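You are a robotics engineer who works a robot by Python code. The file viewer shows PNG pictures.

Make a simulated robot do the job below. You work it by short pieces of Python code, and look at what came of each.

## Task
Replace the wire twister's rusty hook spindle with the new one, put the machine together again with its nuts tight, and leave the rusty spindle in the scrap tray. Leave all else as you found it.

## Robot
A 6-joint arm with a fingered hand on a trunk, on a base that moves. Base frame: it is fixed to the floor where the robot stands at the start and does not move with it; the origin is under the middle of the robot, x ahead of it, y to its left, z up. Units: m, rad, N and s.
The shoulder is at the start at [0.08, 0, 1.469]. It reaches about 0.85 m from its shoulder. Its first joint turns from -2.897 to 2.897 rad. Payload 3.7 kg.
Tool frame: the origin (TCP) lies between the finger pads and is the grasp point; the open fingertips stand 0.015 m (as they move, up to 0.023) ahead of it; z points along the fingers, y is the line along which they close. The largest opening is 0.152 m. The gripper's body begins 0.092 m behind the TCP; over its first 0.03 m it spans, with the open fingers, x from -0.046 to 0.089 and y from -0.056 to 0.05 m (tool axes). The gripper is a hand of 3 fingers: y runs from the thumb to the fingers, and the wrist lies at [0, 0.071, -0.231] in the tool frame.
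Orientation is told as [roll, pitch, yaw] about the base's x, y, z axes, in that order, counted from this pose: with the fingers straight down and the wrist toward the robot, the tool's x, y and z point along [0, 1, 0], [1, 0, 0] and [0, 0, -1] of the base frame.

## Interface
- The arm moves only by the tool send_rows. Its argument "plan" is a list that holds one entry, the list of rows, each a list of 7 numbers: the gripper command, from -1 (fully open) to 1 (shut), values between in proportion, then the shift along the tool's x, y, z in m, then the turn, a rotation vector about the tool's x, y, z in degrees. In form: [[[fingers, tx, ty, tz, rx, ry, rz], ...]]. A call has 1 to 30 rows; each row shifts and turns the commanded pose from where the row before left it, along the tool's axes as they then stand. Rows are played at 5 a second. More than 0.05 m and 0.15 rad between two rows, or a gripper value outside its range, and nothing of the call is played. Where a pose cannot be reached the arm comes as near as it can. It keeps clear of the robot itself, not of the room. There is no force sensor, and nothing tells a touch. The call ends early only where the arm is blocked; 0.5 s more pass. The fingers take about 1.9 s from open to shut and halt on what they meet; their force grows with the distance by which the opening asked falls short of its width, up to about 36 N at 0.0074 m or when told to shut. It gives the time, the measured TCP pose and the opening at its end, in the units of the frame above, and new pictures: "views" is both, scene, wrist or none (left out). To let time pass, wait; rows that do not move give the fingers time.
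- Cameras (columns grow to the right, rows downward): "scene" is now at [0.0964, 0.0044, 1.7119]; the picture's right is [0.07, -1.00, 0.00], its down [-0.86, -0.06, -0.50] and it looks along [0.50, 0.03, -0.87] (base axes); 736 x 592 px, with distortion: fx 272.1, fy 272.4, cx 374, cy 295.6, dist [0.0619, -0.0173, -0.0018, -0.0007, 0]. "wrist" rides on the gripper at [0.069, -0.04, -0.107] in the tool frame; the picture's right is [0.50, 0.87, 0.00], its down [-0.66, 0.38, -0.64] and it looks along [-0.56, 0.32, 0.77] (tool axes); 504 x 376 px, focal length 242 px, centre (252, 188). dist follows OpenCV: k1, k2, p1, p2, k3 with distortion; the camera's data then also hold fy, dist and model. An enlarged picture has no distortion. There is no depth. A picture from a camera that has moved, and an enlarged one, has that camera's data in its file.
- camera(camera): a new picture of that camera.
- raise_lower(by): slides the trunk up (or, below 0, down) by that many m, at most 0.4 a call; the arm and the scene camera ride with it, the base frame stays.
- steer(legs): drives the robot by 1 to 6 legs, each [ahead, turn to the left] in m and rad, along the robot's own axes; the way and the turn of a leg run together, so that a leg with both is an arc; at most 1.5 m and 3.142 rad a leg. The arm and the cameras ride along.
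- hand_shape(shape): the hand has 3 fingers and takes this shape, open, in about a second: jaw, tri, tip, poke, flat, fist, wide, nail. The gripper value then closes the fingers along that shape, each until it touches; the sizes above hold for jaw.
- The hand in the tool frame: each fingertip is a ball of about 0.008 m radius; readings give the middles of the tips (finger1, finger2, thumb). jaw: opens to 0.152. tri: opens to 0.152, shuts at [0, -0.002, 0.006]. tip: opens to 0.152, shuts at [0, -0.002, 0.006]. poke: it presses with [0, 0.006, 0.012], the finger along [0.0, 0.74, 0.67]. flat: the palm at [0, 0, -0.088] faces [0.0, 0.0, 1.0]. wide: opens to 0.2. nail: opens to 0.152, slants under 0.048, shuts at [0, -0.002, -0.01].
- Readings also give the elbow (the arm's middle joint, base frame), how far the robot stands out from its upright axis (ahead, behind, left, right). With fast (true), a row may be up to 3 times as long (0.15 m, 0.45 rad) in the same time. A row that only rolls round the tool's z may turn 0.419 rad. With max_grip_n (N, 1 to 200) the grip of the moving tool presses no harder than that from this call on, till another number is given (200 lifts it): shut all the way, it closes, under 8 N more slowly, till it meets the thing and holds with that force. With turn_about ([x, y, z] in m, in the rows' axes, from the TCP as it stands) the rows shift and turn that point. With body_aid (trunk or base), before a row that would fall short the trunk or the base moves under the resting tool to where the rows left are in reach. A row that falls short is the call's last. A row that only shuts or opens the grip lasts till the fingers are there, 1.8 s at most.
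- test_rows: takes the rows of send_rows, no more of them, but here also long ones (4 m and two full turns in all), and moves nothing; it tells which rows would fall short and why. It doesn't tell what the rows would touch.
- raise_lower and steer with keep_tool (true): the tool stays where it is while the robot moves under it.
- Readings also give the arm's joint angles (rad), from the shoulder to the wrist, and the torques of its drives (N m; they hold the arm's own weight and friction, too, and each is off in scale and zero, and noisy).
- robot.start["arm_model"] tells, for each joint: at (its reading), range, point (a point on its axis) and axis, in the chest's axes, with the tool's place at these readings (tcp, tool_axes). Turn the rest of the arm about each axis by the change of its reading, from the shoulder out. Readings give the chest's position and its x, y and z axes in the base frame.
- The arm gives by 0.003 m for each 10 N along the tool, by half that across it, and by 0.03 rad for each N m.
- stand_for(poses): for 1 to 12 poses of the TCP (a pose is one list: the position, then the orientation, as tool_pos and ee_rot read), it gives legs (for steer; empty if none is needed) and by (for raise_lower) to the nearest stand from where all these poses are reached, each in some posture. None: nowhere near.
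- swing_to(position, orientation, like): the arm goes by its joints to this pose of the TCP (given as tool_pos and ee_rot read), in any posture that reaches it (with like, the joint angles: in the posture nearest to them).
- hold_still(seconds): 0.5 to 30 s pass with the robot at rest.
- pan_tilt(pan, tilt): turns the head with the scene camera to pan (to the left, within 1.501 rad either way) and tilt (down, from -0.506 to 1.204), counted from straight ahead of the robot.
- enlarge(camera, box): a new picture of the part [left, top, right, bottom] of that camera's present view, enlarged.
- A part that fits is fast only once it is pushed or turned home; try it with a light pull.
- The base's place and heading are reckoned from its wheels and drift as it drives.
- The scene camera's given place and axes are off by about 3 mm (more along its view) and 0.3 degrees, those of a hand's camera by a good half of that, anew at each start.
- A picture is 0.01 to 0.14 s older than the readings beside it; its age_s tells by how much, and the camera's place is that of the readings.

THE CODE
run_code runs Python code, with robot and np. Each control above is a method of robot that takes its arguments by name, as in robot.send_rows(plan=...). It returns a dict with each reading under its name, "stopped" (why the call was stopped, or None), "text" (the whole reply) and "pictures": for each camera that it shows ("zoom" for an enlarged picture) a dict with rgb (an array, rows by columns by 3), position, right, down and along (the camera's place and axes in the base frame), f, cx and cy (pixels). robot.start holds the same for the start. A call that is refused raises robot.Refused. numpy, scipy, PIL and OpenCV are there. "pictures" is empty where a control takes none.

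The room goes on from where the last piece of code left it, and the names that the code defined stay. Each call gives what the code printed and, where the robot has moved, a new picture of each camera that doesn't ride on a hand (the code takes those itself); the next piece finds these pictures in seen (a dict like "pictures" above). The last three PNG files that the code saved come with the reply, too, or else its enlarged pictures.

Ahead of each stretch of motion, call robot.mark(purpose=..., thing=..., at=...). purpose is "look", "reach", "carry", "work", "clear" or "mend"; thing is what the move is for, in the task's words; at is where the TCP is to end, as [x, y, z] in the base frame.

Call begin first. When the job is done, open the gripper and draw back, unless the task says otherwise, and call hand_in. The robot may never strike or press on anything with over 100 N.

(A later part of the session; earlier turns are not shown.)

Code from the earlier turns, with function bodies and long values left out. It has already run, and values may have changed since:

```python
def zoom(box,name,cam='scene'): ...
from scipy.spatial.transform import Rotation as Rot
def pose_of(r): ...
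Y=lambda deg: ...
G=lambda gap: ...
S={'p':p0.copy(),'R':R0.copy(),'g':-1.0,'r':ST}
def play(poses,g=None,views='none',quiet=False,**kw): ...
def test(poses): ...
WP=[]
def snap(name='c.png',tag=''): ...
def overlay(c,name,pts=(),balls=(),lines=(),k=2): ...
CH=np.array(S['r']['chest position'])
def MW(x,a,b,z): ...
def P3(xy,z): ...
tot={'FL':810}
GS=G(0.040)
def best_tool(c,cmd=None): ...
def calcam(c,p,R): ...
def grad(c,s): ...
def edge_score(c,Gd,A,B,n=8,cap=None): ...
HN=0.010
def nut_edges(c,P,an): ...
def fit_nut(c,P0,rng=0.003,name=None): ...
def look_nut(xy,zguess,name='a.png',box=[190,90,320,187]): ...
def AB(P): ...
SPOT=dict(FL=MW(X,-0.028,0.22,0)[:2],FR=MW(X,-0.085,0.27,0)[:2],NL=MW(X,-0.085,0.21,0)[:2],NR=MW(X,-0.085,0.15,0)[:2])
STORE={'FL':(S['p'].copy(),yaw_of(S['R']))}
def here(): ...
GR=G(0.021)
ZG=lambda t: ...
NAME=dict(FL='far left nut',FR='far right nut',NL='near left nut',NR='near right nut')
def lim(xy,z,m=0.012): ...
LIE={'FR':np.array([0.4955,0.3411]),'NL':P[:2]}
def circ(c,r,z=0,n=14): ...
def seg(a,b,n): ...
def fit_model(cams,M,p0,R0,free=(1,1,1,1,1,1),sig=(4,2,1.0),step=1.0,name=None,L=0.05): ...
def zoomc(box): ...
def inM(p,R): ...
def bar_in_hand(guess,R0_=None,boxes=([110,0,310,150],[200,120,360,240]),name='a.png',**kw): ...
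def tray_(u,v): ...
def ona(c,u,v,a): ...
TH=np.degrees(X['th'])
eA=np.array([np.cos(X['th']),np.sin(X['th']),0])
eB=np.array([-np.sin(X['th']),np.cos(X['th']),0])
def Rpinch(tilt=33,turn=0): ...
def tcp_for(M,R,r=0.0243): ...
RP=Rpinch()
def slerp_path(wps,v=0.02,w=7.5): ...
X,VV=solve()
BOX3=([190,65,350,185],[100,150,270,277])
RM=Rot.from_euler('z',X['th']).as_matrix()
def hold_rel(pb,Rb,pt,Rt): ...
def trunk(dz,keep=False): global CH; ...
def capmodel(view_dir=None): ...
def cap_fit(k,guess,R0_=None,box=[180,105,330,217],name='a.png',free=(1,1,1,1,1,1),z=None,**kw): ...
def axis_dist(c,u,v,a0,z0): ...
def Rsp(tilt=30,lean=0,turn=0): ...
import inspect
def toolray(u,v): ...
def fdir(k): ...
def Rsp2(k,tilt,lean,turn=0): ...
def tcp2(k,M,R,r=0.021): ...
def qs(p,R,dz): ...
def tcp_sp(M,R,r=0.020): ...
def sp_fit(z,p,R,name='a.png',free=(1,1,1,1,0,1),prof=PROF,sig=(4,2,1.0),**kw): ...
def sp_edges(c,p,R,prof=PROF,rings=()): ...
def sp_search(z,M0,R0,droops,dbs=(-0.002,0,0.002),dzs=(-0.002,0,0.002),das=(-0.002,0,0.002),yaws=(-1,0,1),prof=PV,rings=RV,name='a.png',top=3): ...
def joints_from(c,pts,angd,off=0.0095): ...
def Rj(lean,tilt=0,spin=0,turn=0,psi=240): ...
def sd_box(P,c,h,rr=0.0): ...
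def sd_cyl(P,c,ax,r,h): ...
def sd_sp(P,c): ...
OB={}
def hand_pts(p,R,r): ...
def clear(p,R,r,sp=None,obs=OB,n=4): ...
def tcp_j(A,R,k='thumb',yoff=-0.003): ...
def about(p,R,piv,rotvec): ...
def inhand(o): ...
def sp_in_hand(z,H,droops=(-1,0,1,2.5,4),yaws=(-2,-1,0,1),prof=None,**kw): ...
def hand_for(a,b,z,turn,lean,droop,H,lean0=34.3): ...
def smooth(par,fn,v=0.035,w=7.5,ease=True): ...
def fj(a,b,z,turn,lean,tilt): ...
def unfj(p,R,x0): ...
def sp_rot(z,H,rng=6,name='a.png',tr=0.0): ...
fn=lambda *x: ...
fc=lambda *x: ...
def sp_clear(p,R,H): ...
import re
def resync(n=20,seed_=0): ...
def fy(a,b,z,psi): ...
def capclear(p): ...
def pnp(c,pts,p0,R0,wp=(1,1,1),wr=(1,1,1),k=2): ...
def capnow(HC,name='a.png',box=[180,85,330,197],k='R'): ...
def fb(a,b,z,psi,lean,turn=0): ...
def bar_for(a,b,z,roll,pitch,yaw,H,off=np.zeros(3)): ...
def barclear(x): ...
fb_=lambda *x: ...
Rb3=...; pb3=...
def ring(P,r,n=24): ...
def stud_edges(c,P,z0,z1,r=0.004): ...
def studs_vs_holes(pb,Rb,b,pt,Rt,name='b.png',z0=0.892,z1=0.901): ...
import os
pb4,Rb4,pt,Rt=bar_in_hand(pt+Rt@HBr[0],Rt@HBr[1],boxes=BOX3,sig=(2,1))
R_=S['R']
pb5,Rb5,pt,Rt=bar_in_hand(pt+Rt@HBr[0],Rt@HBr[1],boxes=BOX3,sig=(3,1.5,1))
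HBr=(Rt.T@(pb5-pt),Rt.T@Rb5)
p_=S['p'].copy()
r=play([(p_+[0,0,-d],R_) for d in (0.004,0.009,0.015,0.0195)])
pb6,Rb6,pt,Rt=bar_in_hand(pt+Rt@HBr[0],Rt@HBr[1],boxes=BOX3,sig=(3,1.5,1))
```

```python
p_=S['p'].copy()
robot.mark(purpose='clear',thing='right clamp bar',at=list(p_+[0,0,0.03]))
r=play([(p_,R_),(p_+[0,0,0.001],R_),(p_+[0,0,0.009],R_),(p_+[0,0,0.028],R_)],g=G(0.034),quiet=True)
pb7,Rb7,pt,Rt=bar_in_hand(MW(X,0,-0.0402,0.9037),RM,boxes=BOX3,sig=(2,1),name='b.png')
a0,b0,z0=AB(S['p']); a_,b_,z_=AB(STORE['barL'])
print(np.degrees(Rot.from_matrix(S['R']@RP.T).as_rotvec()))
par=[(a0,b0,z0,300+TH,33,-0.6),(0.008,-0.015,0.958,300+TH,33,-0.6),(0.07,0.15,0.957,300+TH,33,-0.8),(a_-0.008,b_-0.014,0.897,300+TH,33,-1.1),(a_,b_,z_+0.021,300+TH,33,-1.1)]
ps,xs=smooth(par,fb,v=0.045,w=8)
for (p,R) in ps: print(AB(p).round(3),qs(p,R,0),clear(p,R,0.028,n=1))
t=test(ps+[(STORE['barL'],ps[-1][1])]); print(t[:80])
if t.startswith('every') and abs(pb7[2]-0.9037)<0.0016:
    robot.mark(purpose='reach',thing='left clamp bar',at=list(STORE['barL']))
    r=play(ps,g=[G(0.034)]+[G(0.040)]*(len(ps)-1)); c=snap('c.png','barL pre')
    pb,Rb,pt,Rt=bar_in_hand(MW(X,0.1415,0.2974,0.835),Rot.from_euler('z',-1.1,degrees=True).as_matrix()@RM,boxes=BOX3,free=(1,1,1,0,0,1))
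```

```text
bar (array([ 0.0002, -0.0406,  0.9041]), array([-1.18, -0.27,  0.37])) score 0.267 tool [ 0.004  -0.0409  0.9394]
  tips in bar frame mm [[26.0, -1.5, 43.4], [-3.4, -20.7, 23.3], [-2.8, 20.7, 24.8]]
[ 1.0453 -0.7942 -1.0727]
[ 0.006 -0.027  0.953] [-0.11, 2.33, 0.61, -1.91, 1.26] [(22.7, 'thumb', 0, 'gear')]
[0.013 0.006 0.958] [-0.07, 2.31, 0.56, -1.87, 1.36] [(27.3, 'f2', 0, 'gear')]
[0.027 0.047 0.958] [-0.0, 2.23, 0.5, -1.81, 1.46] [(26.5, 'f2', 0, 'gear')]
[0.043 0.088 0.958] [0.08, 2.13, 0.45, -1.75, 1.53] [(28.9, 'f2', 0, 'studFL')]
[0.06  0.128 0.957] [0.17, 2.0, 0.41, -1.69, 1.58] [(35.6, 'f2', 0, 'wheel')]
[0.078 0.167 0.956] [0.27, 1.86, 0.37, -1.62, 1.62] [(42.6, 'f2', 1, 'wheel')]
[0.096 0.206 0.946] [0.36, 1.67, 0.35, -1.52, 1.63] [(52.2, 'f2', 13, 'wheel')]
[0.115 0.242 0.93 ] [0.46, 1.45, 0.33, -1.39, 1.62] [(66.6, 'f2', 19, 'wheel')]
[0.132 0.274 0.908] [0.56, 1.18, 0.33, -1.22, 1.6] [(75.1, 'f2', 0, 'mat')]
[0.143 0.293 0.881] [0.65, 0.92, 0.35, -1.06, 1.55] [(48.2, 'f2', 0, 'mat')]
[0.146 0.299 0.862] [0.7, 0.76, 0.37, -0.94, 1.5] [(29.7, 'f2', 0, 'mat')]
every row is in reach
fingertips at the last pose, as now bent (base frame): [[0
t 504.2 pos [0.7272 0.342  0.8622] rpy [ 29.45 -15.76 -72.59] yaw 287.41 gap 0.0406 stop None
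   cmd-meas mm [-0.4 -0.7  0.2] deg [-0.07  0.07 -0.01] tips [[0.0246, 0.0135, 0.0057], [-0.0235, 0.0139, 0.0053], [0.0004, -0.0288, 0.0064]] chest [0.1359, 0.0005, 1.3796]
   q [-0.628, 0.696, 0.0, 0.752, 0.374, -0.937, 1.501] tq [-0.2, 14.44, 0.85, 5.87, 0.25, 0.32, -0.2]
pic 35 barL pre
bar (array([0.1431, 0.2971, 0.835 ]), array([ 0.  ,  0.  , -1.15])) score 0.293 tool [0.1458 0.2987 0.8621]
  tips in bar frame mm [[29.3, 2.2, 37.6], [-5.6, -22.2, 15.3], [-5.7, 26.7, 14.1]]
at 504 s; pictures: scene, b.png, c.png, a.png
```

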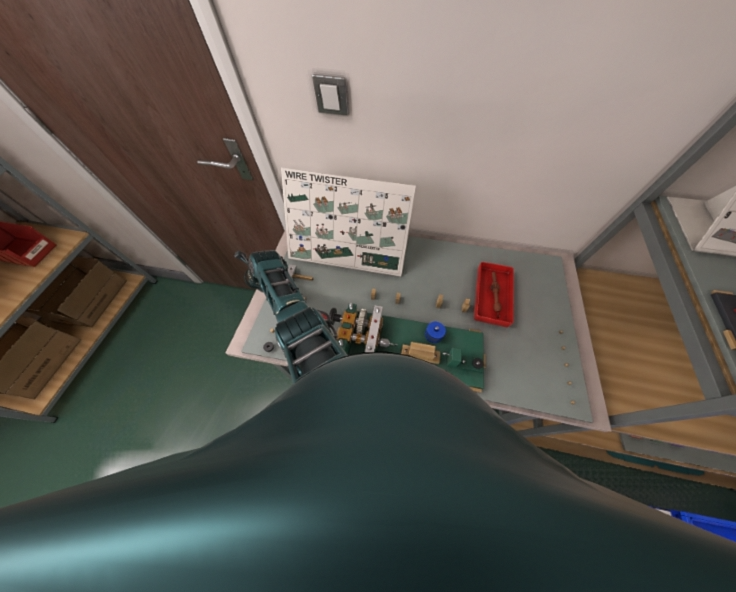

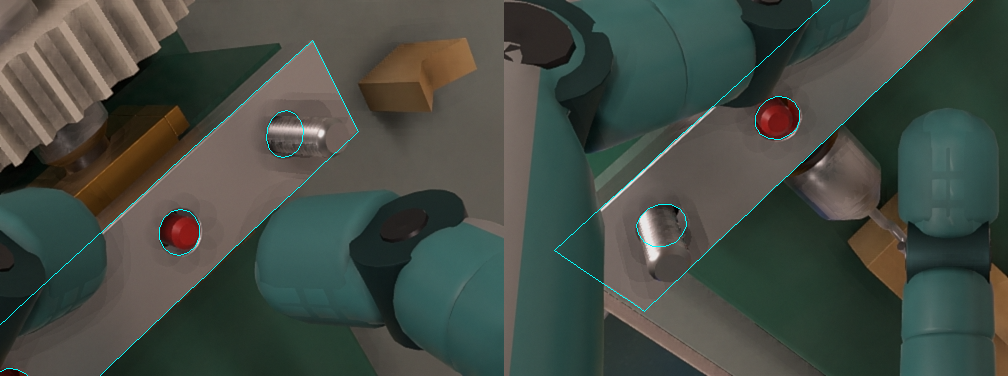

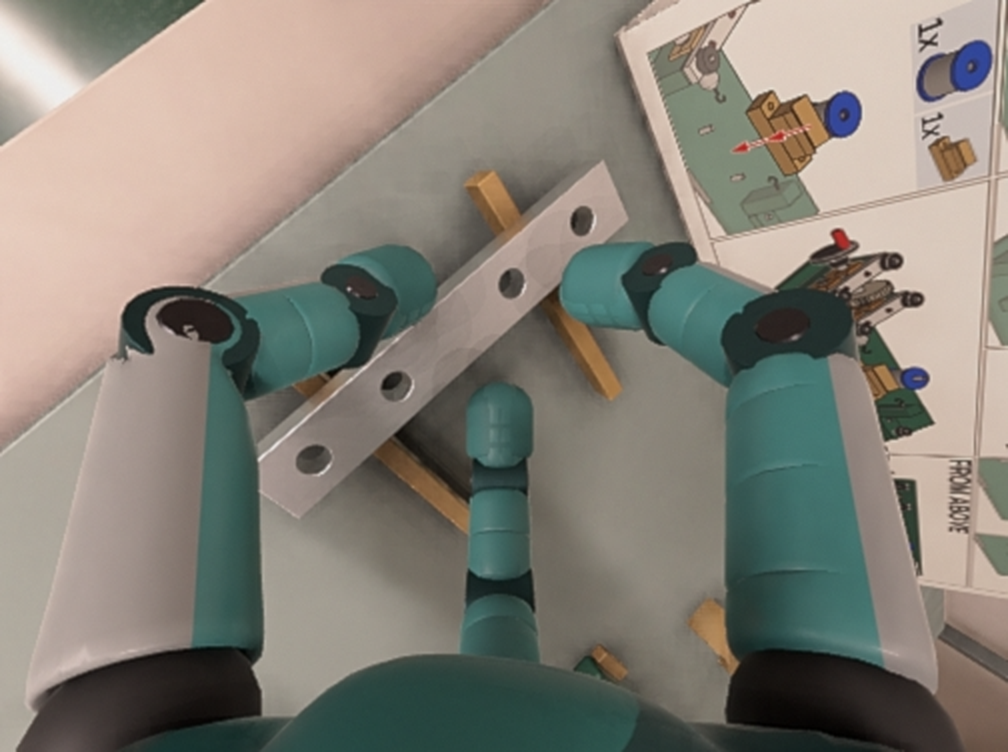

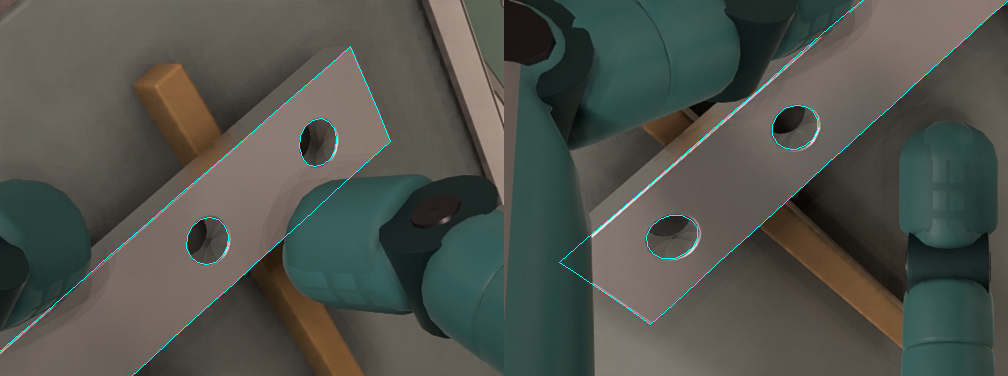

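```python
RPL=S['R']; pg=S['p']+0.0024*eA-0.0021*eB+[0,0,-0.0197]
r=play([(pg+[0,0,0.011],RPL),(pg+[0,0,0.003],RPL),(pg,RPL),(pg,RPL),(pg,RPL)],g=[G(0.040)]*3+[G(0.0225)]*2,max_grip_n=14)
pb1,Rb1,pt,Rt=bar_in_hand(pb+[0,0,0.001],Rb,boxes=BOX3,name='b.png',sig=(3,2,1))
robot.mark(purpose='carry',thing='left clamp bar',at=list(tcp_for(MW(X,0,0.0402,0.9),RP)))
r=play([(pg+[0,0,d],RPL) for d in (0.003,0.009,0.016,0.020)])
pb2,Rb2,pt,Rt=bar_in_hand(pb1+[0,0,0.019],Rb1,boxes=BOX3)
```

```text
t 506.7 pos [0.7286 0.3391 0.8422] rpy [ 29.45 -15.76 -72.48] yaw 287.52 gap 0.0256 stop None
   cmd-meas mm [ 0.4 -0.2  0.5] deg [-0.07  0.07 -0.12] tips [[0.0018, 0.0011, -0.003], [-0.0165, 0.0102, 0.005], [-0.0003, -0.0212, 0.0054]] chest [0.1361, 0.0008, 1.3796]
   q [-0.62, 0.742, 0.0, 0.583, 0.419, -0.827, 1.429] tq [-0.36, 15.91, 0.79, 5.69, 0.14, 0.46, -0.18]
bar (array([0.1432, 0.2977, 0.8367]), array([-1.07, -0.57, -0.92])) score 0.238 tool [0.1484 0.2962 0.8424]
  tips in bar frame mm [[5.4, -1.6, 9.3], [0.2, -18.4, -3.9], [-1.0, 16.9, -4.4]]
t 507.9 pos [0.7283 0.3395 0.8619] rpy [ 29.45 -15.76 -72.48] yaw 287.52 gap 0.0256 stop None
   cmd-meas mm [ 0.7 -0.6  0.8] deg [-0.07  0.07 -0.12] tips [[0.0018, 0.0011, -0.003], [-0.0165, 0.0102, 0.005], [-0.0003, -0.0212, 0.0054]] chest [0.1362, 0.0009, 1.3796]
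   q [-0.621, 0.695, 0.0, 0.759, 0.377, -0.946, 1.494] tq [-0.33, 15.16, 0.79, 6.34, 0.06, 0.42, -0.15]
bar (array([0.1427, 0.2977, 0.8567]), array([-1.01, -0.64, -0.89])) score 0.215 tool [0.1479 0.2962 0.8624]
  tips in bar frame mm [[5.5, -1.6, 9.3], [0.2, -18.4, -3.8], [-0.9, 16.9, -4.4]]
at 508 s; pictures: scene, b.png, a.png
```

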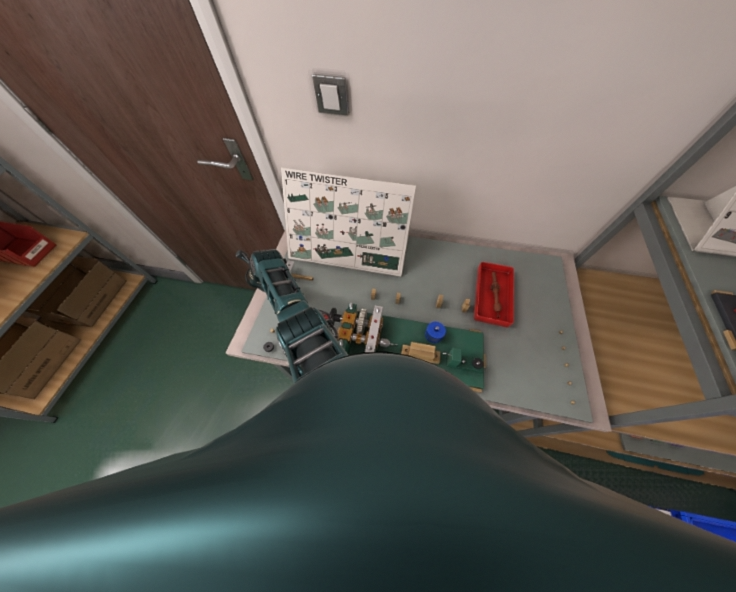

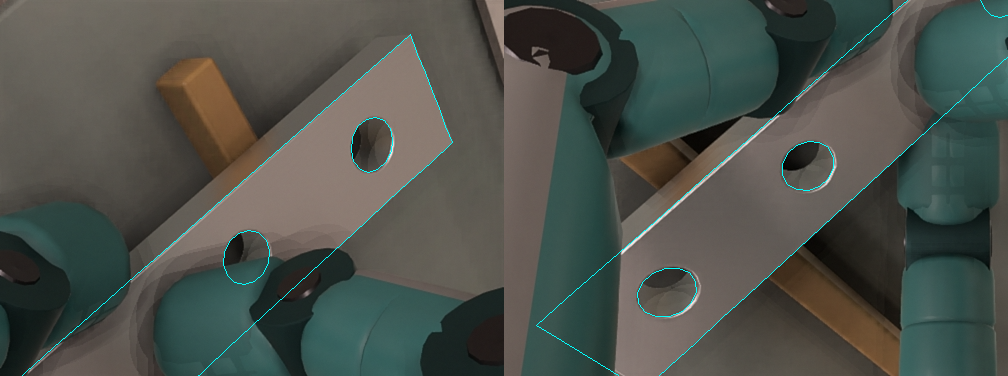

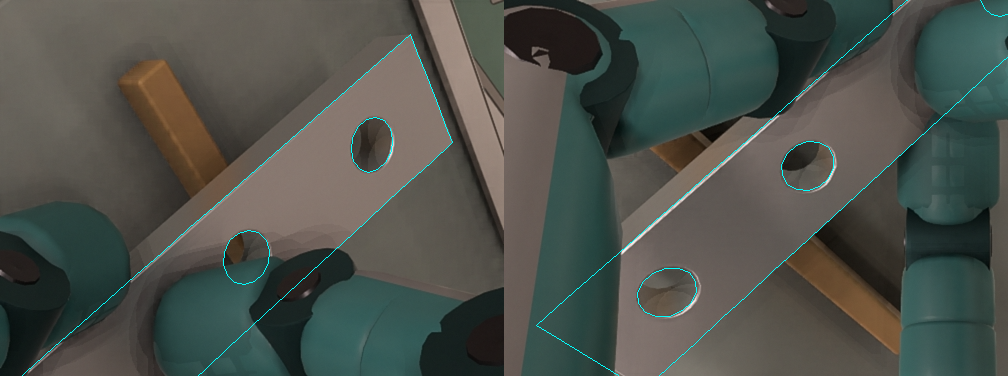

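```python
HBl=(Rt.T@(pb2-pt),Rt.T@Rb2); fb_=lambda *x:bar_for(*x,HBl)
OB['barR']=lambda P:sd_box(P,[0,-0.0402,0.8987],[0.075,0.012,0.005])
x0=(*inM(pb2,Rb2)[0],*inM(pb2,Rb2)[1])
par=[x0,(0.136,0.288,0.895,-0.9,-0.5,-0.8),(0.09,0.215,0.945,-0.8,-0.2,-0.4),(0.03,0.10,0.958,-0.7,0,-0.2),(0.003,0.047,0.953,-0.7,0,-0.2),(0.0005,0.0405,0.938,-0.7,0,-0.2)]
ps,xs=smooth(par,fb_,v=0.032)
print(min(barclear(x) for x in xs[:-1]),min(clear(p,R,(0.005,0.02,0.02),n=1)[0] for p,R in ps))
pe,Re=fb_(0,0.0402,0.9048,-0.7,0,0); print(qs(pe,Re,0),clear(pe,Re,(0.005,0.02,0.02),n=3),clear(pe,Re,0.025,n=3))
t=test(ps+[(pe,Re)]); print(t[:30])
if t.startswith('every'):
    r=play(ps); c=snap('c.png','barL over'); pb3,Rb3,pt,Rt=bar_in_hand(MW(X,0,0.0402,0.937),boxes=BOX3); D=studs_vs_holes(pb3,Rb3,0.0402,pt,Rt)
```

```text
(15.4, 'studFL') (19.6, 'f2', 0, 'gear')
[-0.12, 2.16, 0.5, -1.65, 1.36] [(-1.4, 'thumb', 0, 'wheel'), (0.4, 'f2', 0, 'farcapL'), (0.5, 'thumb', 0, 'farcapL')] [(-1.9, 'thumb', 0, 'wheel'), (-1.1, 'f2', 3, 'gear'), (1.6, 'thumb', 0, 'farcapL')]
every row is in reach
fingerti
t 510.9 pos [0.5551 0.1026 0.9436] rpy [ 29.28 -15.18 -71.68] yaw 288.32 gap 0.0255 stop None
   cmd-meas mm [-0.5 -0.7  0.1] deg [-0.17  0.28 -0.12] tips [[0.0018, 0.0011, -0.003], [-0.0165, 0.0102, 0.005], [-0.0003, -0.0212, 0.0054]] chest [0.1362, 0.0007, 1.3796]
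   q [-0.216, -0.086, 0.0, 2.257, 0.513, -1.763, 1.428] tq [-0.74, 4.97, 0.76, 5.51, 0.26, 0.45, -0.13]
pic 36 barL over
bar (array([0.0009, 0.0407, 0.9376]), array([-1.13, -0.29,  0.1 ])) score 0.22 tool [0.0059 0.0393 0.9435]
  tips in bar frame mm [[5.3, -1.7, 9.6], [-0.1, -18.3, -3.7], [-1.1, 17.0, -3.9]]
stud 0.0583 offset from model mm 1.8 -0.8 score 0.223 | stud - hole (a,b) mm [ 0.9 -1.2] hole bottom z 0.9279
stud -0.0583 offset from model mm 0.4 -0.6 score 0.251 | stud - hole (a,b) mm [-0.5 -0.8] hole bottom z 0.9273
at 511 s; pictures: scene, c.png, a.png, b.png
```

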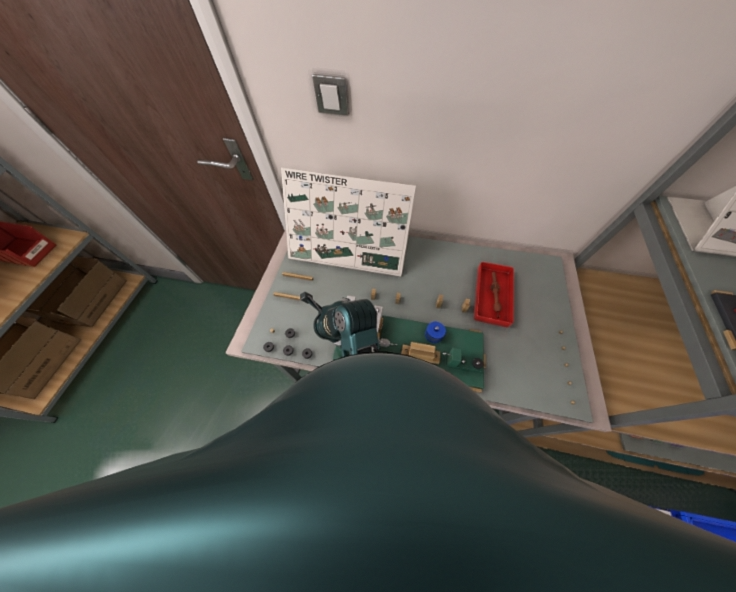

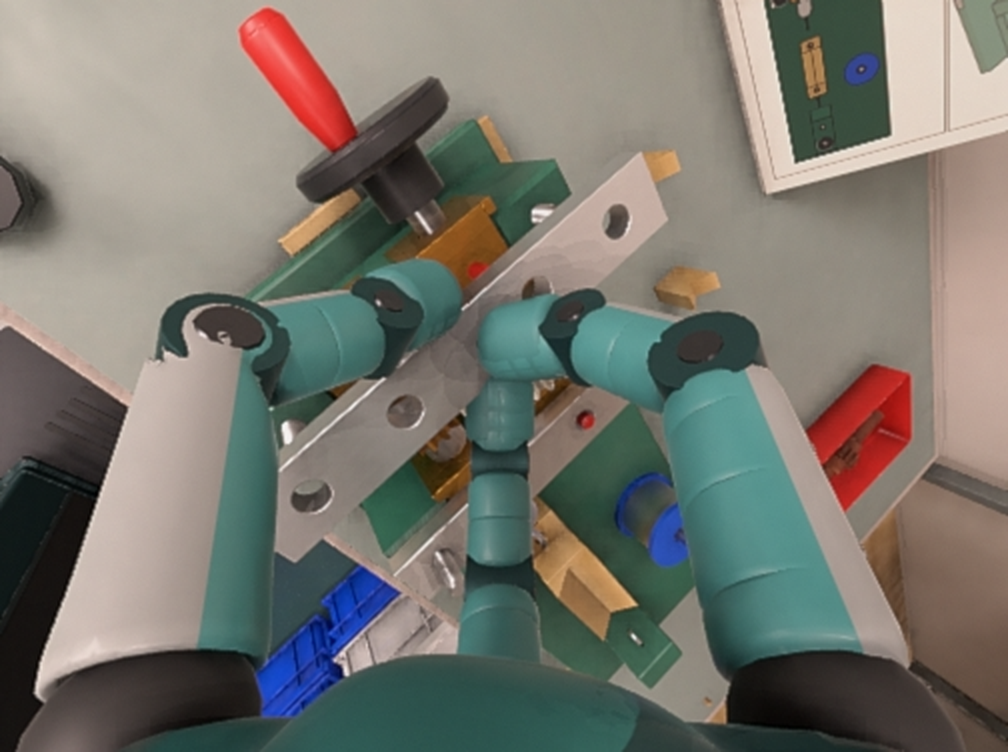

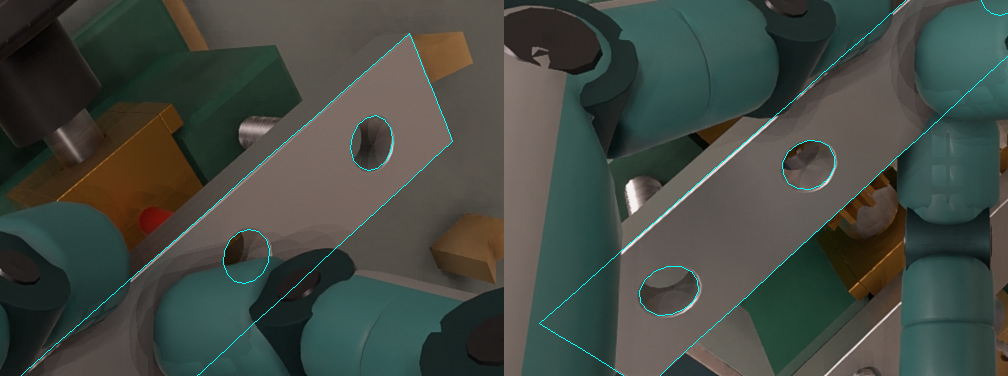

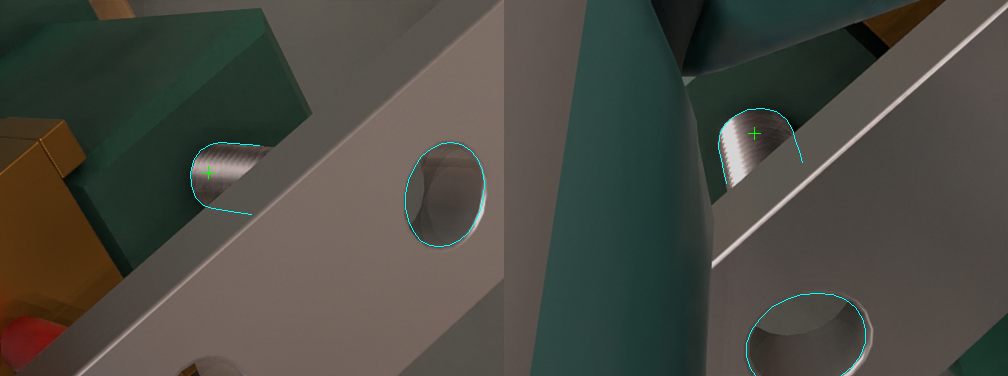

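```python
HBl=(Rt.T@(pb3-pt),Rt.T@Rb3)
p_,R_=about(S['p'],S['R'],pb3,np.radians(-0.15*np.array([0,0,1])+0.2*eB)); p_=p_+0.0003*eA-0.0008*eB
r=play([(p_+[0,0,-d],R_) for d in (0.002,0.005,0.009,0.014)])
pt,Rt=pose_of(r); pb5,Rb5,pt,Rt=bar_in_hand(pt+Rt@HBl[0],Rt@HBl[1],boxes=BOX3,sig=(3,1.5,1))
```

```text
t 512.2 pos [0.5539 0.1003 0.9298] rpy [ 28.71 -15.07 -72.08] yaw 287.92 gap 0.025 stop None
   cmd-meas mm [ 0.9  0.7 -0.2] deg [-0.08 -0.08  0.29] tips [[0.0018, 0.0011, -0.003], [-0.0177, 0.01, 0.0059], [-0.0003, -0.0212, 0.0054]] chest [0.1361, 0.0007, 1.3796]
   q [-0.216, -0.098, 0.0, 2.218, 0.506, -1.721, 1.412] tq [-0.12, 4.16, 0.87, 5.53, 0.23, 0.33, -0.15]
bar (array([0.0007, 0.0391, 0.9234]), array([-0.55,  0.54, -0.14])) score 0.253 tool [0.0057 0.0378 0.9296]
  tips in bar frame mm [[5.1, -1.5, 9.9], [-0.8, -18.7, -4.6], [-1.1, 17.1, -3.9]]
at 512 s; pictures: scene, a.png
```

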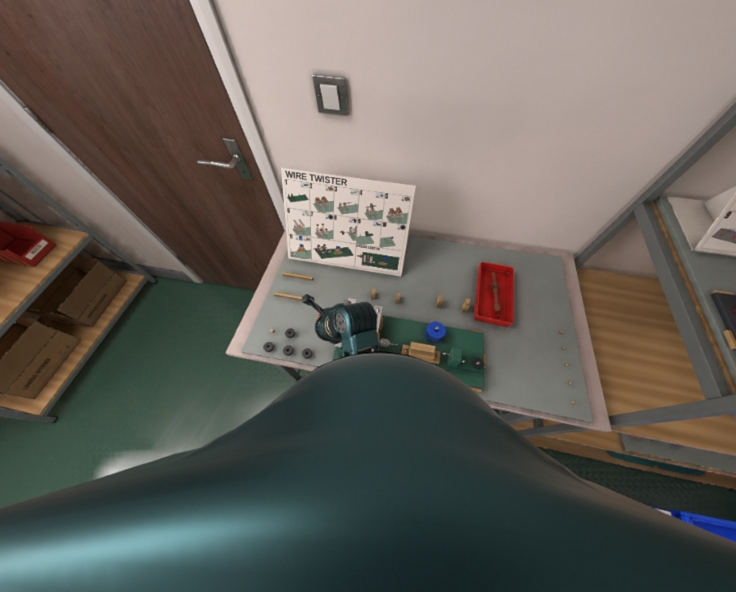

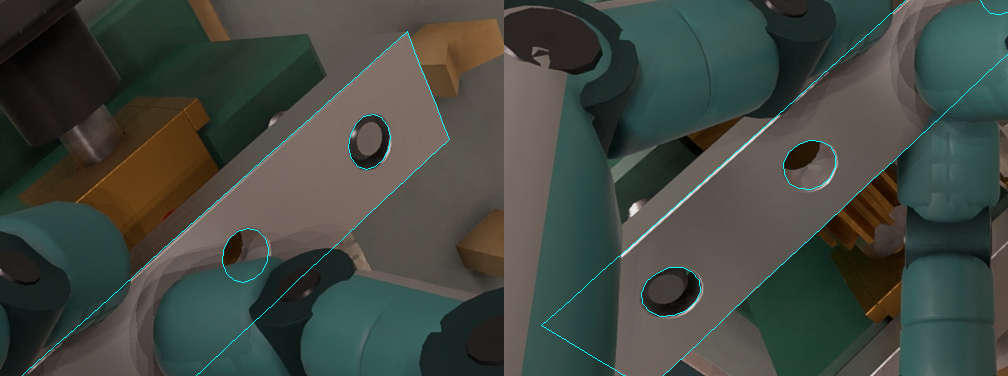

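```python
HBl=(Rt.T@(pb5-pt),Rt.T@Rb5); p_=S['p']+0.0004*eB
r=play([(p_+[0,0,-d],R_) for d in (0.004,0.009,0.0145,0.0183)])
pt,Rt=pose_of(r); pb6,Rb6,pt,Rt=bar_in_hand(pt+Rt@HBl[0],Rt@HBl[1],boxes=BOX3,sig=(3,1.5,1))
sv=CH.copy(); CH=np.array([0.136,0.0005,1.4775])
XY={'FL':np.array([0.6068,0.0963]),'FR':np.array([0.5964,0.0168]),'NL':np.array([0.4914,0.1114]),'NR':np.array([0.4813,0.0310])}
for k in XY: print(k,[lim(XY[k],z_) for z_ in (0.9225,0.9275,0.946,0.957)],'store',lim(STORE[k][0][:2],0.8297),STORE[k])
CH=sv
```

```text
t 513.5 pos [0.5542 0.1012 0.9116] rpy [ 28.71 -15.13 -72.02] yaw 287.98 gap 0.0248 stop None
   cmd-meas mm [ 0.6  0.2 -0.3] deg [-0.02 -0.06  0.23] tips [[0.0055, 0.0031, 0.0], [-0.0177, 0.01, 0.0059], [0.0002, -0.0207, 0.0061]] chest [0.1361, -0.0021, 1.3808]
   q [-0.216, -0.119, 0.0, 2.161, 0.501, -1.655, 1.374] tq [-0.5, 3.75, 0.81, 4.96, 0.31, 0.35, -0.12]
bar (array([0.0006, 0.0395, 0.9044]), array([-2.  , -0.41,  0.26])) score 0.22 tool [0.0057 0.0384 0.9114]
  tips in bar frame mm [[10.5, -1.6, 10.2], [-0.8, -18.4, -4.3], [0.0, 17.1, -2.9]]
FL [(np.float64(200.5), np.float64(315.0)), (np.float64(200.5), np.float64(312.5)), (np.float64(201.0), np.float64(304.5)), (np.float64(201.0), np.float64(300.5))] store (np.float64(226.0), np.float64(311.5)) (array([0.5434, 0.2866, 0.8288]), np.float64(257.65))
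FR [(np.float64(189.0), np.float64(297.5)), (np.float64(189.0), np.float64(295.5)), (np.float64(189.5), np.float64(288.5)), (np.float64(189.5), np.float64(285.0))] store (np.float64(235.5), np.float64(316.0)) (array([0.4944, 0.3424, 0.8293]), 285)
NL [(np.float64(208.0), np.float64(304.5)), (np.float64(208.0), np.float64(303.0)), (np.float64(208.5), np.float64(297.5)), (np.float64(208.5), np.float64(294.5))] store (np.float64(231.0), np.float64(329.5)) (array([0.4867, 0.2829, 0.8297]), 285)
NR [(np.float64(192.5), np.float64(286.5)), (np.float64(192.5), np.float64(285.0)), (np.float64(193.0), np.float64(280.0)), (np.float64(193.0), np.float64(277.0))] store (np.float64(225.0), np.float64(329.5)) (array([0.4791, 0.2234, 0.8292]), 280)
at 513 s; pictures: scene, a.png
```

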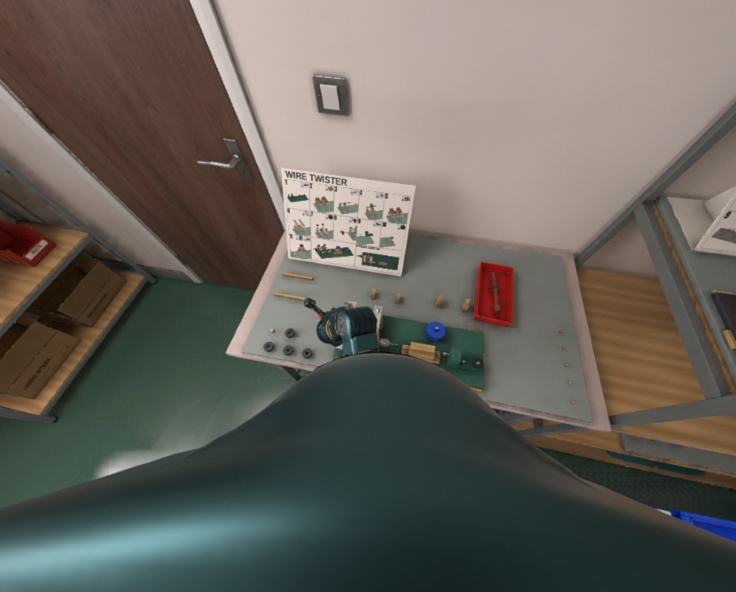

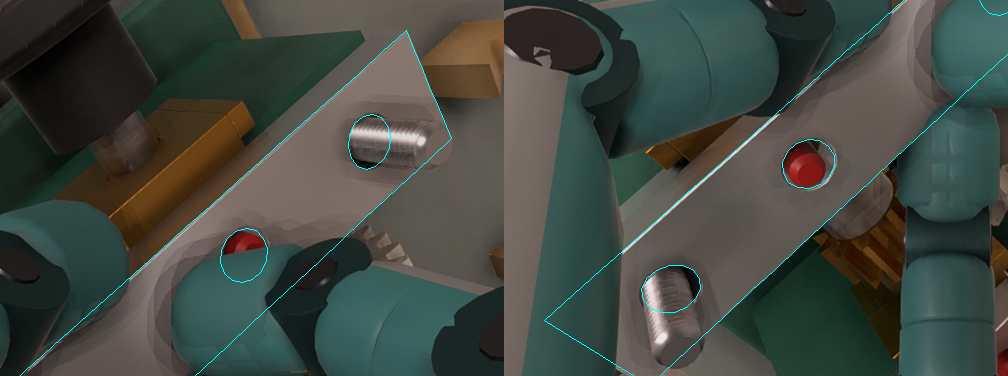

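```python
p_=S['p'].copy()
robot.mark(purpose='clear',thing='left clamp bar',at=list(p_+[0,0,0.03]))
r=play([(p_,R_),(p_+[0,0,0.001],R_),(p_+[0,0,0.009],R_),(p_+[0,0,0.028],R_)],g=G(0.032),quiet=True)
pb7,Rb7,pt,Rt=bar_in_hand(MW(X,0,0.0402,0.9037),RM,boxes=BOX3,sig=(2,1),name='b.png')
zz=zoom([255,315,335,379],'z1.png')
for k in STORE:
    if k in XY: print(k,STORE[k][0],SPOT[k],LIE.get(k) if hasattr(LIE,'get') else None)
a0,b0,z0=AB(S['p']); nFL=np.array([0.5437,0.2867]); a_,b_,_=AB(P3(nFL,0))
print(lim(nFL,0.83),lim(nFL,0.85))
par=[(a0,b0,z0,300+TH,33,0),(0.0,0.07,0.956,292,30,0),(-0.012,0.15,0.945,290,17,0),(a_+0.003,b_-0.012,0.895,287,3,0),(a_,b_,0.853,286,0,0)]
ps,xs=smooth(par,fb,v=0.04,w=8)
for (p,R) in ps: print(AB(p).round(3),qs(p,R,0),clear(p,R,0.028,n=1))
t=test(ps+[(P3(nFL,0.8295),Y(286))]); print(t[:80])
if t.startswith('every') and abs(pb7[2]-0.9037)<0.0016:
    robot.mark(purpose='reach',thing=NAME['FL'],at=list(P3(nFL,0.8295)))
    r=play(ps,g=[G(0.032)]+[GS]*(len(ps)-1)); P,z=look_nut(nFL,0.828)
```

```text
bar (array([0.0002, 0.0394, 0.9035]), array([-0.06, -1.11,  0.7 ])) score 0.239 tool [0.0061 0.0381 0.9388]
  tips in bar frame mm [[27.5, -2.3, 42.4], [-1.3, -21.7, 23.2], [-1.4, 19.7, 23.7]]
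FL [0.5434 0.2866 0.8288] [0.5446 0.2856] None
FR [0.4944 0.3424 0.8293] [0.4944 0.3424] [0.4955 0.3411]
NL [0.4867 0.2829 0.8297] [0.4867 0.2829] [0.4891 0.2806]
NR [0.4791 0.2234 0.8292] [0.4791 0.2234] [0.4818 0.2217]
(np.float64(228.0), np.float64(329.5)) (np.float64(228.0), np.float64(329.5))
[0.003 0.052 0.949] [-0.06, 2.26, 0.5, -1.78, 1.49] [(27.7, 'f2', 0, 'gear')]
[-0.002  0.08   0.956] [0.01, 2.24, 0.49, -1.82, 1.61] [(34.9, 'f2', 9, 'studNL')]
[-0.007  0.117  0.952] [0.1, 2.14, 0.5, -1.83, 1.75] [(38.9, 'f2', 0, 'wheel')]
[-0.013  0.153  0.944] [0.19, 2.0, 0.54, -1.82, 1.86] [(34.5, 'f1', 0, 'wheel')]
[-0.019  0.184  0.925] [0.26, 1.82, 0.6, -1.76, 1.94] [(38.8, 'f1', 0, 'wheel')]
[-0.025  0.208  0.897] [0.31, 1.63, 0.64, -1.68, 1.96] [(51.6, 'f2', 2, 'wheel')]
[-0.028  0.218  0.87 ] [0.33, 1.49, 0.66, -1.59, 1.93] [(43.3, 'f2', 0, 'mat')]
[-0.029  0.221  0.853] [0.34, 1.42, 0.67, -1.54, 1.91] [(27.0, 'f1', 0, 'mat')]
every row is in reach
fingertips at the last pose, as now bent (base frame): [[0
t 517.5 pos [0.5454 0.2859 0.8522] rpy [ -0.11   0.   -74.2 ] yaw 285.8 gap 0.04 stop None
   cmd-meas mm [-1.7  0.8  0.8] deg [ 0.03 -0.11  0.2 ] tips [[0.0235, 0.0144, 0.0056], [-0.0236, 0.0144, 0.0062], [-0.0005, -0.0278, 0.0058]] chest [0.1366, -0.0019, 1.3807]
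   q [-0.56, 0.344, 0.0, 1.408, 0.667, -1.534, 1.906] tq [0.16, 10.31, 0.83, 5.67, 0.64, 0.17, -0.12]
Traceback (most recent call last):
  File "code164", line 16, in <module>
    r=play(ps,g=[G(0.032)]+[GS]*(len(ps)-1)); P,z=look_nut(nFL,0.828)
                                                  ~~~~~~~~^^^^^^^^^^^
  File "code36", line 3, in look_nut
    P,an,sc=fit_nut(cc(z,None),[xy[0],xy[1],zguess],name='fit.png')
            ~~~~~~~^^^^^^^^^^^^^^^^^^^^^^^^^^^^^^^^^^^^^^^^^^^^^^^^
  File "code35", line 37, in fit_nut
    P=P0+u*ex+v*ey; cand.append((edge_score(c,G1,*nut_edges(c,P,an),n=4),*P,an))
                                                  ~~~~~~~~~^^^^^^^^
  File "code35", line 23, in nut_edges
    a=an+np.arange(11)*np.pi/5; V=np.c_[P[0]+RN*np.cos(a),P[1]+RN*np.sin(a),np.full(11,P[2])]
                                             ~~^~~~~~~~~~
ValueError: operands could not be broadcast together with shapes (3,3) (11,)
at 517 s; pictures: scene, b.png, z1.png
```

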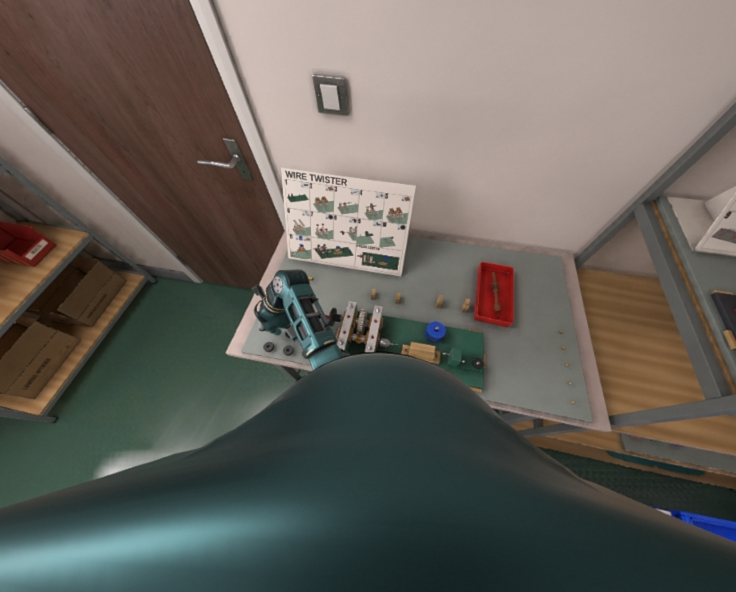

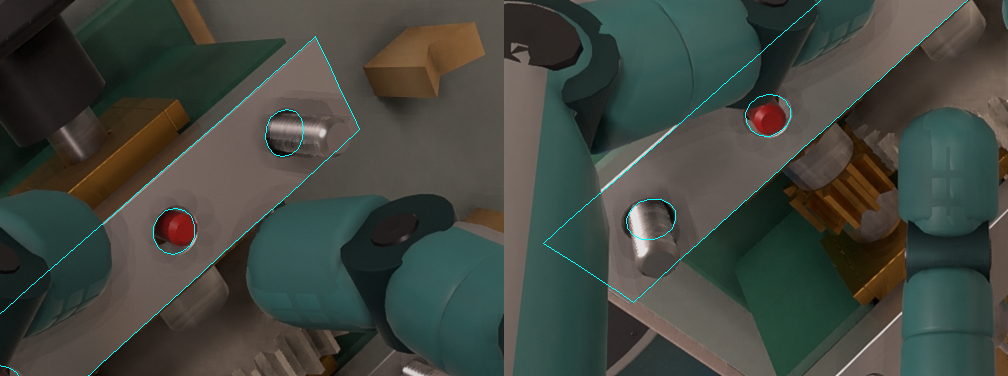

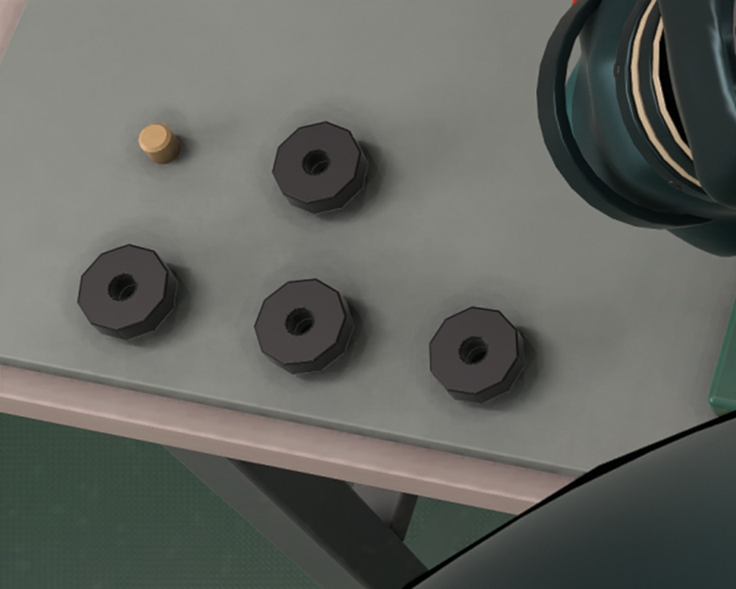

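```python
import linecache
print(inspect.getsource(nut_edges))
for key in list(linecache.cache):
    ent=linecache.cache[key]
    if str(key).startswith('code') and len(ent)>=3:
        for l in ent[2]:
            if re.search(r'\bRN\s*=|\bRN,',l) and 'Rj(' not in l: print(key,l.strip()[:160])
import types
used=set()
for n,f in list(globals().items()):
    if isinstance(f,types.FunctionType) and f.__code__.co_filename.startswith('code') and int(f.__code__.co_filename[4:])<125:
        def names(co):
            s=set(co.co_names)
            for k in co.co_consts:
                if isinstance(k,types.CodeType): s|=names(k)
            return s
        for g_ in names(f.__code__):
            if g_ in globals() and not isinstance(globals()[g_],(types.ModuleType,type)) and not callable(globals()[g_]): used.add(g_)
print({k:(np.shape(globals()[k]) if not isinstance(globals()[k],(dict,list)) else type(globals()[k]).__name__) for k in sorted(used) if k!='robot'})
```

```text
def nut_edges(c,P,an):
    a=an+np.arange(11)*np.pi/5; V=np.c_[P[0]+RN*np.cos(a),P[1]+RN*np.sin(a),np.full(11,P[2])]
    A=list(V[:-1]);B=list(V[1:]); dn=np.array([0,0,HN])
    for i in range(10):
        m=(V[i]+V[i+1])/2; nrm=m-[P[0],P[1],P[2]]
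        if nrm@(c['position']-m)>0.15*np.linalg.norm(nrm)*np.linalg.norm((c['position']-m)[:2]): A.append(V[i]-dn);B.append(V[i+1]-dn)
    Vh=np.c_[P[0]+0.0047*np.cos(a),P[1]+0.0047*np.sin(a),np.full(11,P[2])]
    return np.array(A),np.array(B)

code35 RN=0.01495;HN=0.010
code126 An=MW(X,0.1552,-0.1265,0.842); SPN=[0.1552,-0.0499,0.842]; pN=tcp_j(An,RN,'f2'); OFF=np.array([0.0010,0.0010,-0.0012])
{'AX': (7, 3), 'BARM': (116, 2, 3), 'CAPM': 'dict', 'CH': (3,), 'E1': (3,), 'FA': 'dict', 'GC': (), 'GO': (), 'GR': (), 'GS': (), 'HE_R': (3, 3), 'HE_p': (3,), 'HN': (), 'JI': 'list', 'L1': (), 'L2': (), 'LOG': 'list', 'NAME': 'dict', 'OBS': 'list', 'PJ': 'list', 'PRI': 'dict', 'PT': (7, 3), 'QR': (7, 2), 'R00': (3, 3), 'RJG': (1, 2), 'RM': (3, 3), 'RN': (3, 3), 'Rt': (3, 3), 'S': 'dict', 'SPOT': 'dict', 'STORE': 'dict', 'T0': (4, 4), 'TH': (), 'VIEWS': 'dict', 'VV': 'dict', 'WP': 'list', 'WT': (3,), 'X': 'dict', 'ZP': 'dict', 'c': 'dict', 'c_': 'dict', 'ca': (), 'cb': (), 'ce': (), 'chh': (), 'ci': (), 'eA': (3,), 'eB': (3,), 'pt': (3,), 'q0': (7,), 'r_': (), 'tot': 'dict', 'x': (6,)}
at 517 s; pictures: none, as the robot has not moved
```

```python
RN=0.01495; print(HN,tot,NAME)
P,z=look_nut(nFL,0.828)
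pt,Rt=best_tool(z,here()); print('tool',pt,'cmd',S['p'],'nut-tool mm',((P-pt)*1000).round(1))
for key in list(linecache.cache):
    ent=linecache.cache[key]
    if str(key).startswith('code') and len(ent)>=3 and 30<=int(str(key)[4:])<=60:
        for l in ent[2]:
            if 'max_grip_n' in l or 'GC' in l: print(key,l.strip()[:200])
```

```text
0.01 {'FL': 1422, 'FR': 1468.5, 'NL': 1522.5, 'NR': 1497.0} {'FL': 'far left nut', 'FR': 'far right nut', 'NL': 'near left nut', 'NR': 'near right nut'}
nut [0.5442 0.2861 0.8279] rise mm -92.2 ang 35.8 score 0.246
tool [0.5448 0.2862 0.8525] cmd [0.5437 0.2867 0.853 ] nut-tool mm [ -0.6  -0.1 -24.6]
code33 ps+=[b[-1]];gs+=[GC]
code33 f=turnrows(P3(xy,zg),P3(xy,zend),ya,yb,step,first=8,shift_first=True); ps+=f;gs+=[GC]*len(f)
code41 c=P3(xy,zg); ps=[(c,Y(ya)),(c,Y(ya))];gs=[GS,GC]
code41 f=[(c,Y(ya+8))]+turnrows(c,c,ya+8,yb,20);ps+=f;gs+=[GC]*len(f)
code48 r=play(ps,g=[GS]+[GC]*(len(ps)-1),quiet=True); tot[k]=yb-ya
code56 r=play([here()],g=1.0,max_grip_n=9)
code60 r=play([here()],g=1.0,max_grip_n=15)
at 517 s; pictures: a.png
```

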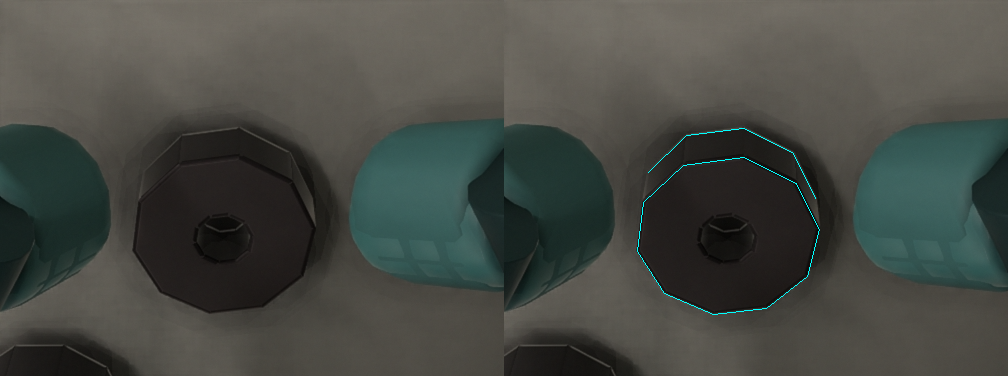

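```python
def pick_nut(k,P,pt,psi):
    pg=S['p']+(P-pt)*[1,1,0]; pg[2]=0.8297; R=Y(psi)
    robot.mark(purpose='reach',thing=NAME[k],at=list(pg))
    r=play([(pg+[0,0,0.012],R),(pg+[0,0,0.003],R),(pg,R),(pg,R)],g=[GS]*3+[GR],max_grip_n=200,quiet=True)
    print('gap',r['finger_gap'],'tips',r['fingertips']); return pg
def nut_in_hand(name='a.png'):
    z=zoomc([190,110,320,207]); pt,Rt=best_tool(z,here()); c=calcam(z,pt,Rt)
    P,an,sc=fit_nut(c,pt+[0,0,-0.002],rng=0.00225,name=name); print('nut-tool mm',((P-pt)*1000).round(1),'ang',round(an,1),'score',round(sc,3)); return P,pt,Rt,z
k='FL'; pg=pick_nut(k,P,pt,286)
robot.mark(purpose='carry',thing=NAME[k],at=list(P3(XY[k],0.9275)))
r=play([(pg+[0,0,0.004],Y(286)),(pg+[0,0,0.012],Y(286))],quiet=True)
Pn,pt,Rt,z=nut_in_hand()
if abs(Pn[2]-pt[2]+0.002)<0.003:
    trunk(0.096); print(S['r']['trunk travel left (down, up)'])
```

```text
gap 0.0263 tips [[0.0178, 0.0096, 0.0056], [-0.0162, 0.0084, 0.0049], [-0.0002, -0.0194, 0.0046]]
nut-tool mm [1.5 1.1 0.6] ang 34.6 score 0.238
t 522.0 pos [0.543  0.2881 0.9367] rpy [ -0.06   0.   -74.2 ] yaw 285.8 gap 0.0266 stop None
   cmd-meas mm [ 0.1 -1.5  1. ] deg [ 0.02 -0.06  0.2 ] tips [[0.0178, 0.0096, 0.0056], [-0.0162, 0.0084, 0.0049], [-0.0002, -0.0194, 0.0046]] chest [0.1364, 0.0001, 1.476]
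   q [-0.562, 0.335, 0.0, 1.377, 0.668, -1.501, 1.883] tq [-0.23, 10.03, 0.87, 5.6, 0.53, -0.02, -0.04]
[-0.836, 0.004]
at 522 s; pictures: scene, a.png
```

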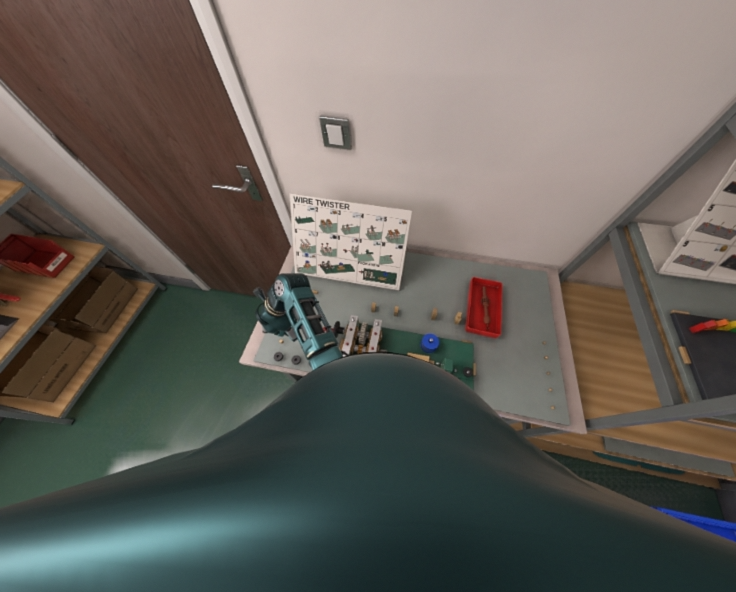

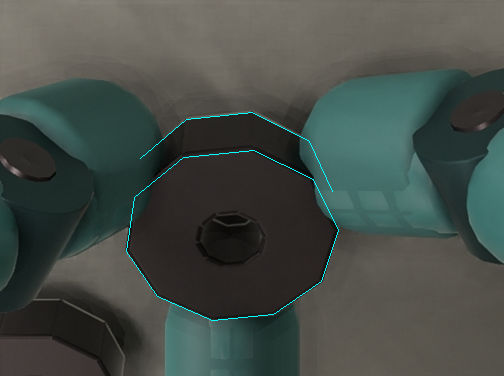

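```python
def fw(x,y,z,psi): return np.array([x,y,z]),Y(psi)
psi0=302; xy=XY[k]
par=[(*S['p'],286),(*(S['p'][:2]+(xy-S['p'][:2])*0.5),0.951,293),(*(xy+(S['p'][:2]-xy)*0.07),0.952,299),(*xy,0.9455,psi0)]
ps,xs=smooth(par,fw,v=0.038,w=8); print([qs(p,R,0)[3] for p,R in ps])
t=test(ps); print(t[:30])
def nut_over(k,name='a.png'):
    z=zoomc([185,85,325,190]); pt,Rt=best_tool(z,here()); c=calcam(z,pt,Rt)
    P,an,sc=fit_nut(c,pt+[0,0,-0.002],rng=0.00225); d=P-c['position']; P=c['position']+d*(pt[2]-0.0018-c['position'][2])/d[2]
    Ps=P3(XY[k],0.9037); Gd=grad(c,1.5); e=np.array(c['right'])*[1,1,0]; e/=np.linalg.norm(e)
    def sc_(u):
        E=stud_edges(c,Ps+e*u/1000,0.9045,0.911)[:6]; return edge_score(c,Gd,E[:,0],E[:,1],n=4)
    s,u=max((sc_(u),u) for u in np.arange(-3,3.01,0.1)); Ps=Ps+e*u/1000
    f=np.cross([0,0,1],e)
    def sh(y): V=ring(Ps+(e*y[0]+f*y[1])/1000,0.005); 
    print('nut-tool',((P-pt)*1000).round(1),'ang',round(an,1),'| stud sideways from model',round(u,1),'score',round(s,2),'| stud-nut: sideways',round((Ps-P)@e*1000,1),'along',round((Ps-P)@f*1000,1),'xy',((Ps-P)[:2]*1000).round(1))
    A,B=nut_edges(c,P,np.radians(an)); overlay(c,name,lines=list(stud_edges(c,Ps,0.9037,0.912))+[ring(Ps,0.005)]+[np.array([a,b]) for a,b in zip(A,B)],k=2); return P,Ps,pt
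if t.startswith('every'):
    r=play(ps); P,Ps,pt=nut_over(k)
```

```text
[-1.55, -1.64, -1.74, -1.82, -1.89, -1.95, -1.98]
every row is in reach
fingerti
t 523.8 pos [0.6061 0.095  0.9441] rpy [ -0.17   0.23 -58.04] yaw 301.96 gap 0.027 stop None
   cmd-meas mm [0.7 1.3 1.4] deg [-0.1  -0.27  0.04] tips [[0.0178, 0.0096, 0.0056], [-0.0162, 0.0084, 0.0049], [0.0, -0.018, 0.0051]] chest [0.1365, -0.0001, 1.476]
   q [-0.084, 0.401, 0.0, 1.304, 0.674, -1.979, 1.286] tq [-0.4, 11.21, 0.9, 4.72, 0.45, -0.23, -0.08]
nut-tool [ 0.4  0.  -1.8] ang 16.2 | stud sideways from model 0.7 score 0.23 | stud-nut: sideways 0.3 along 0.6 xy [0.5 0.4]
at 524 s; pictures: scene, a.png
```

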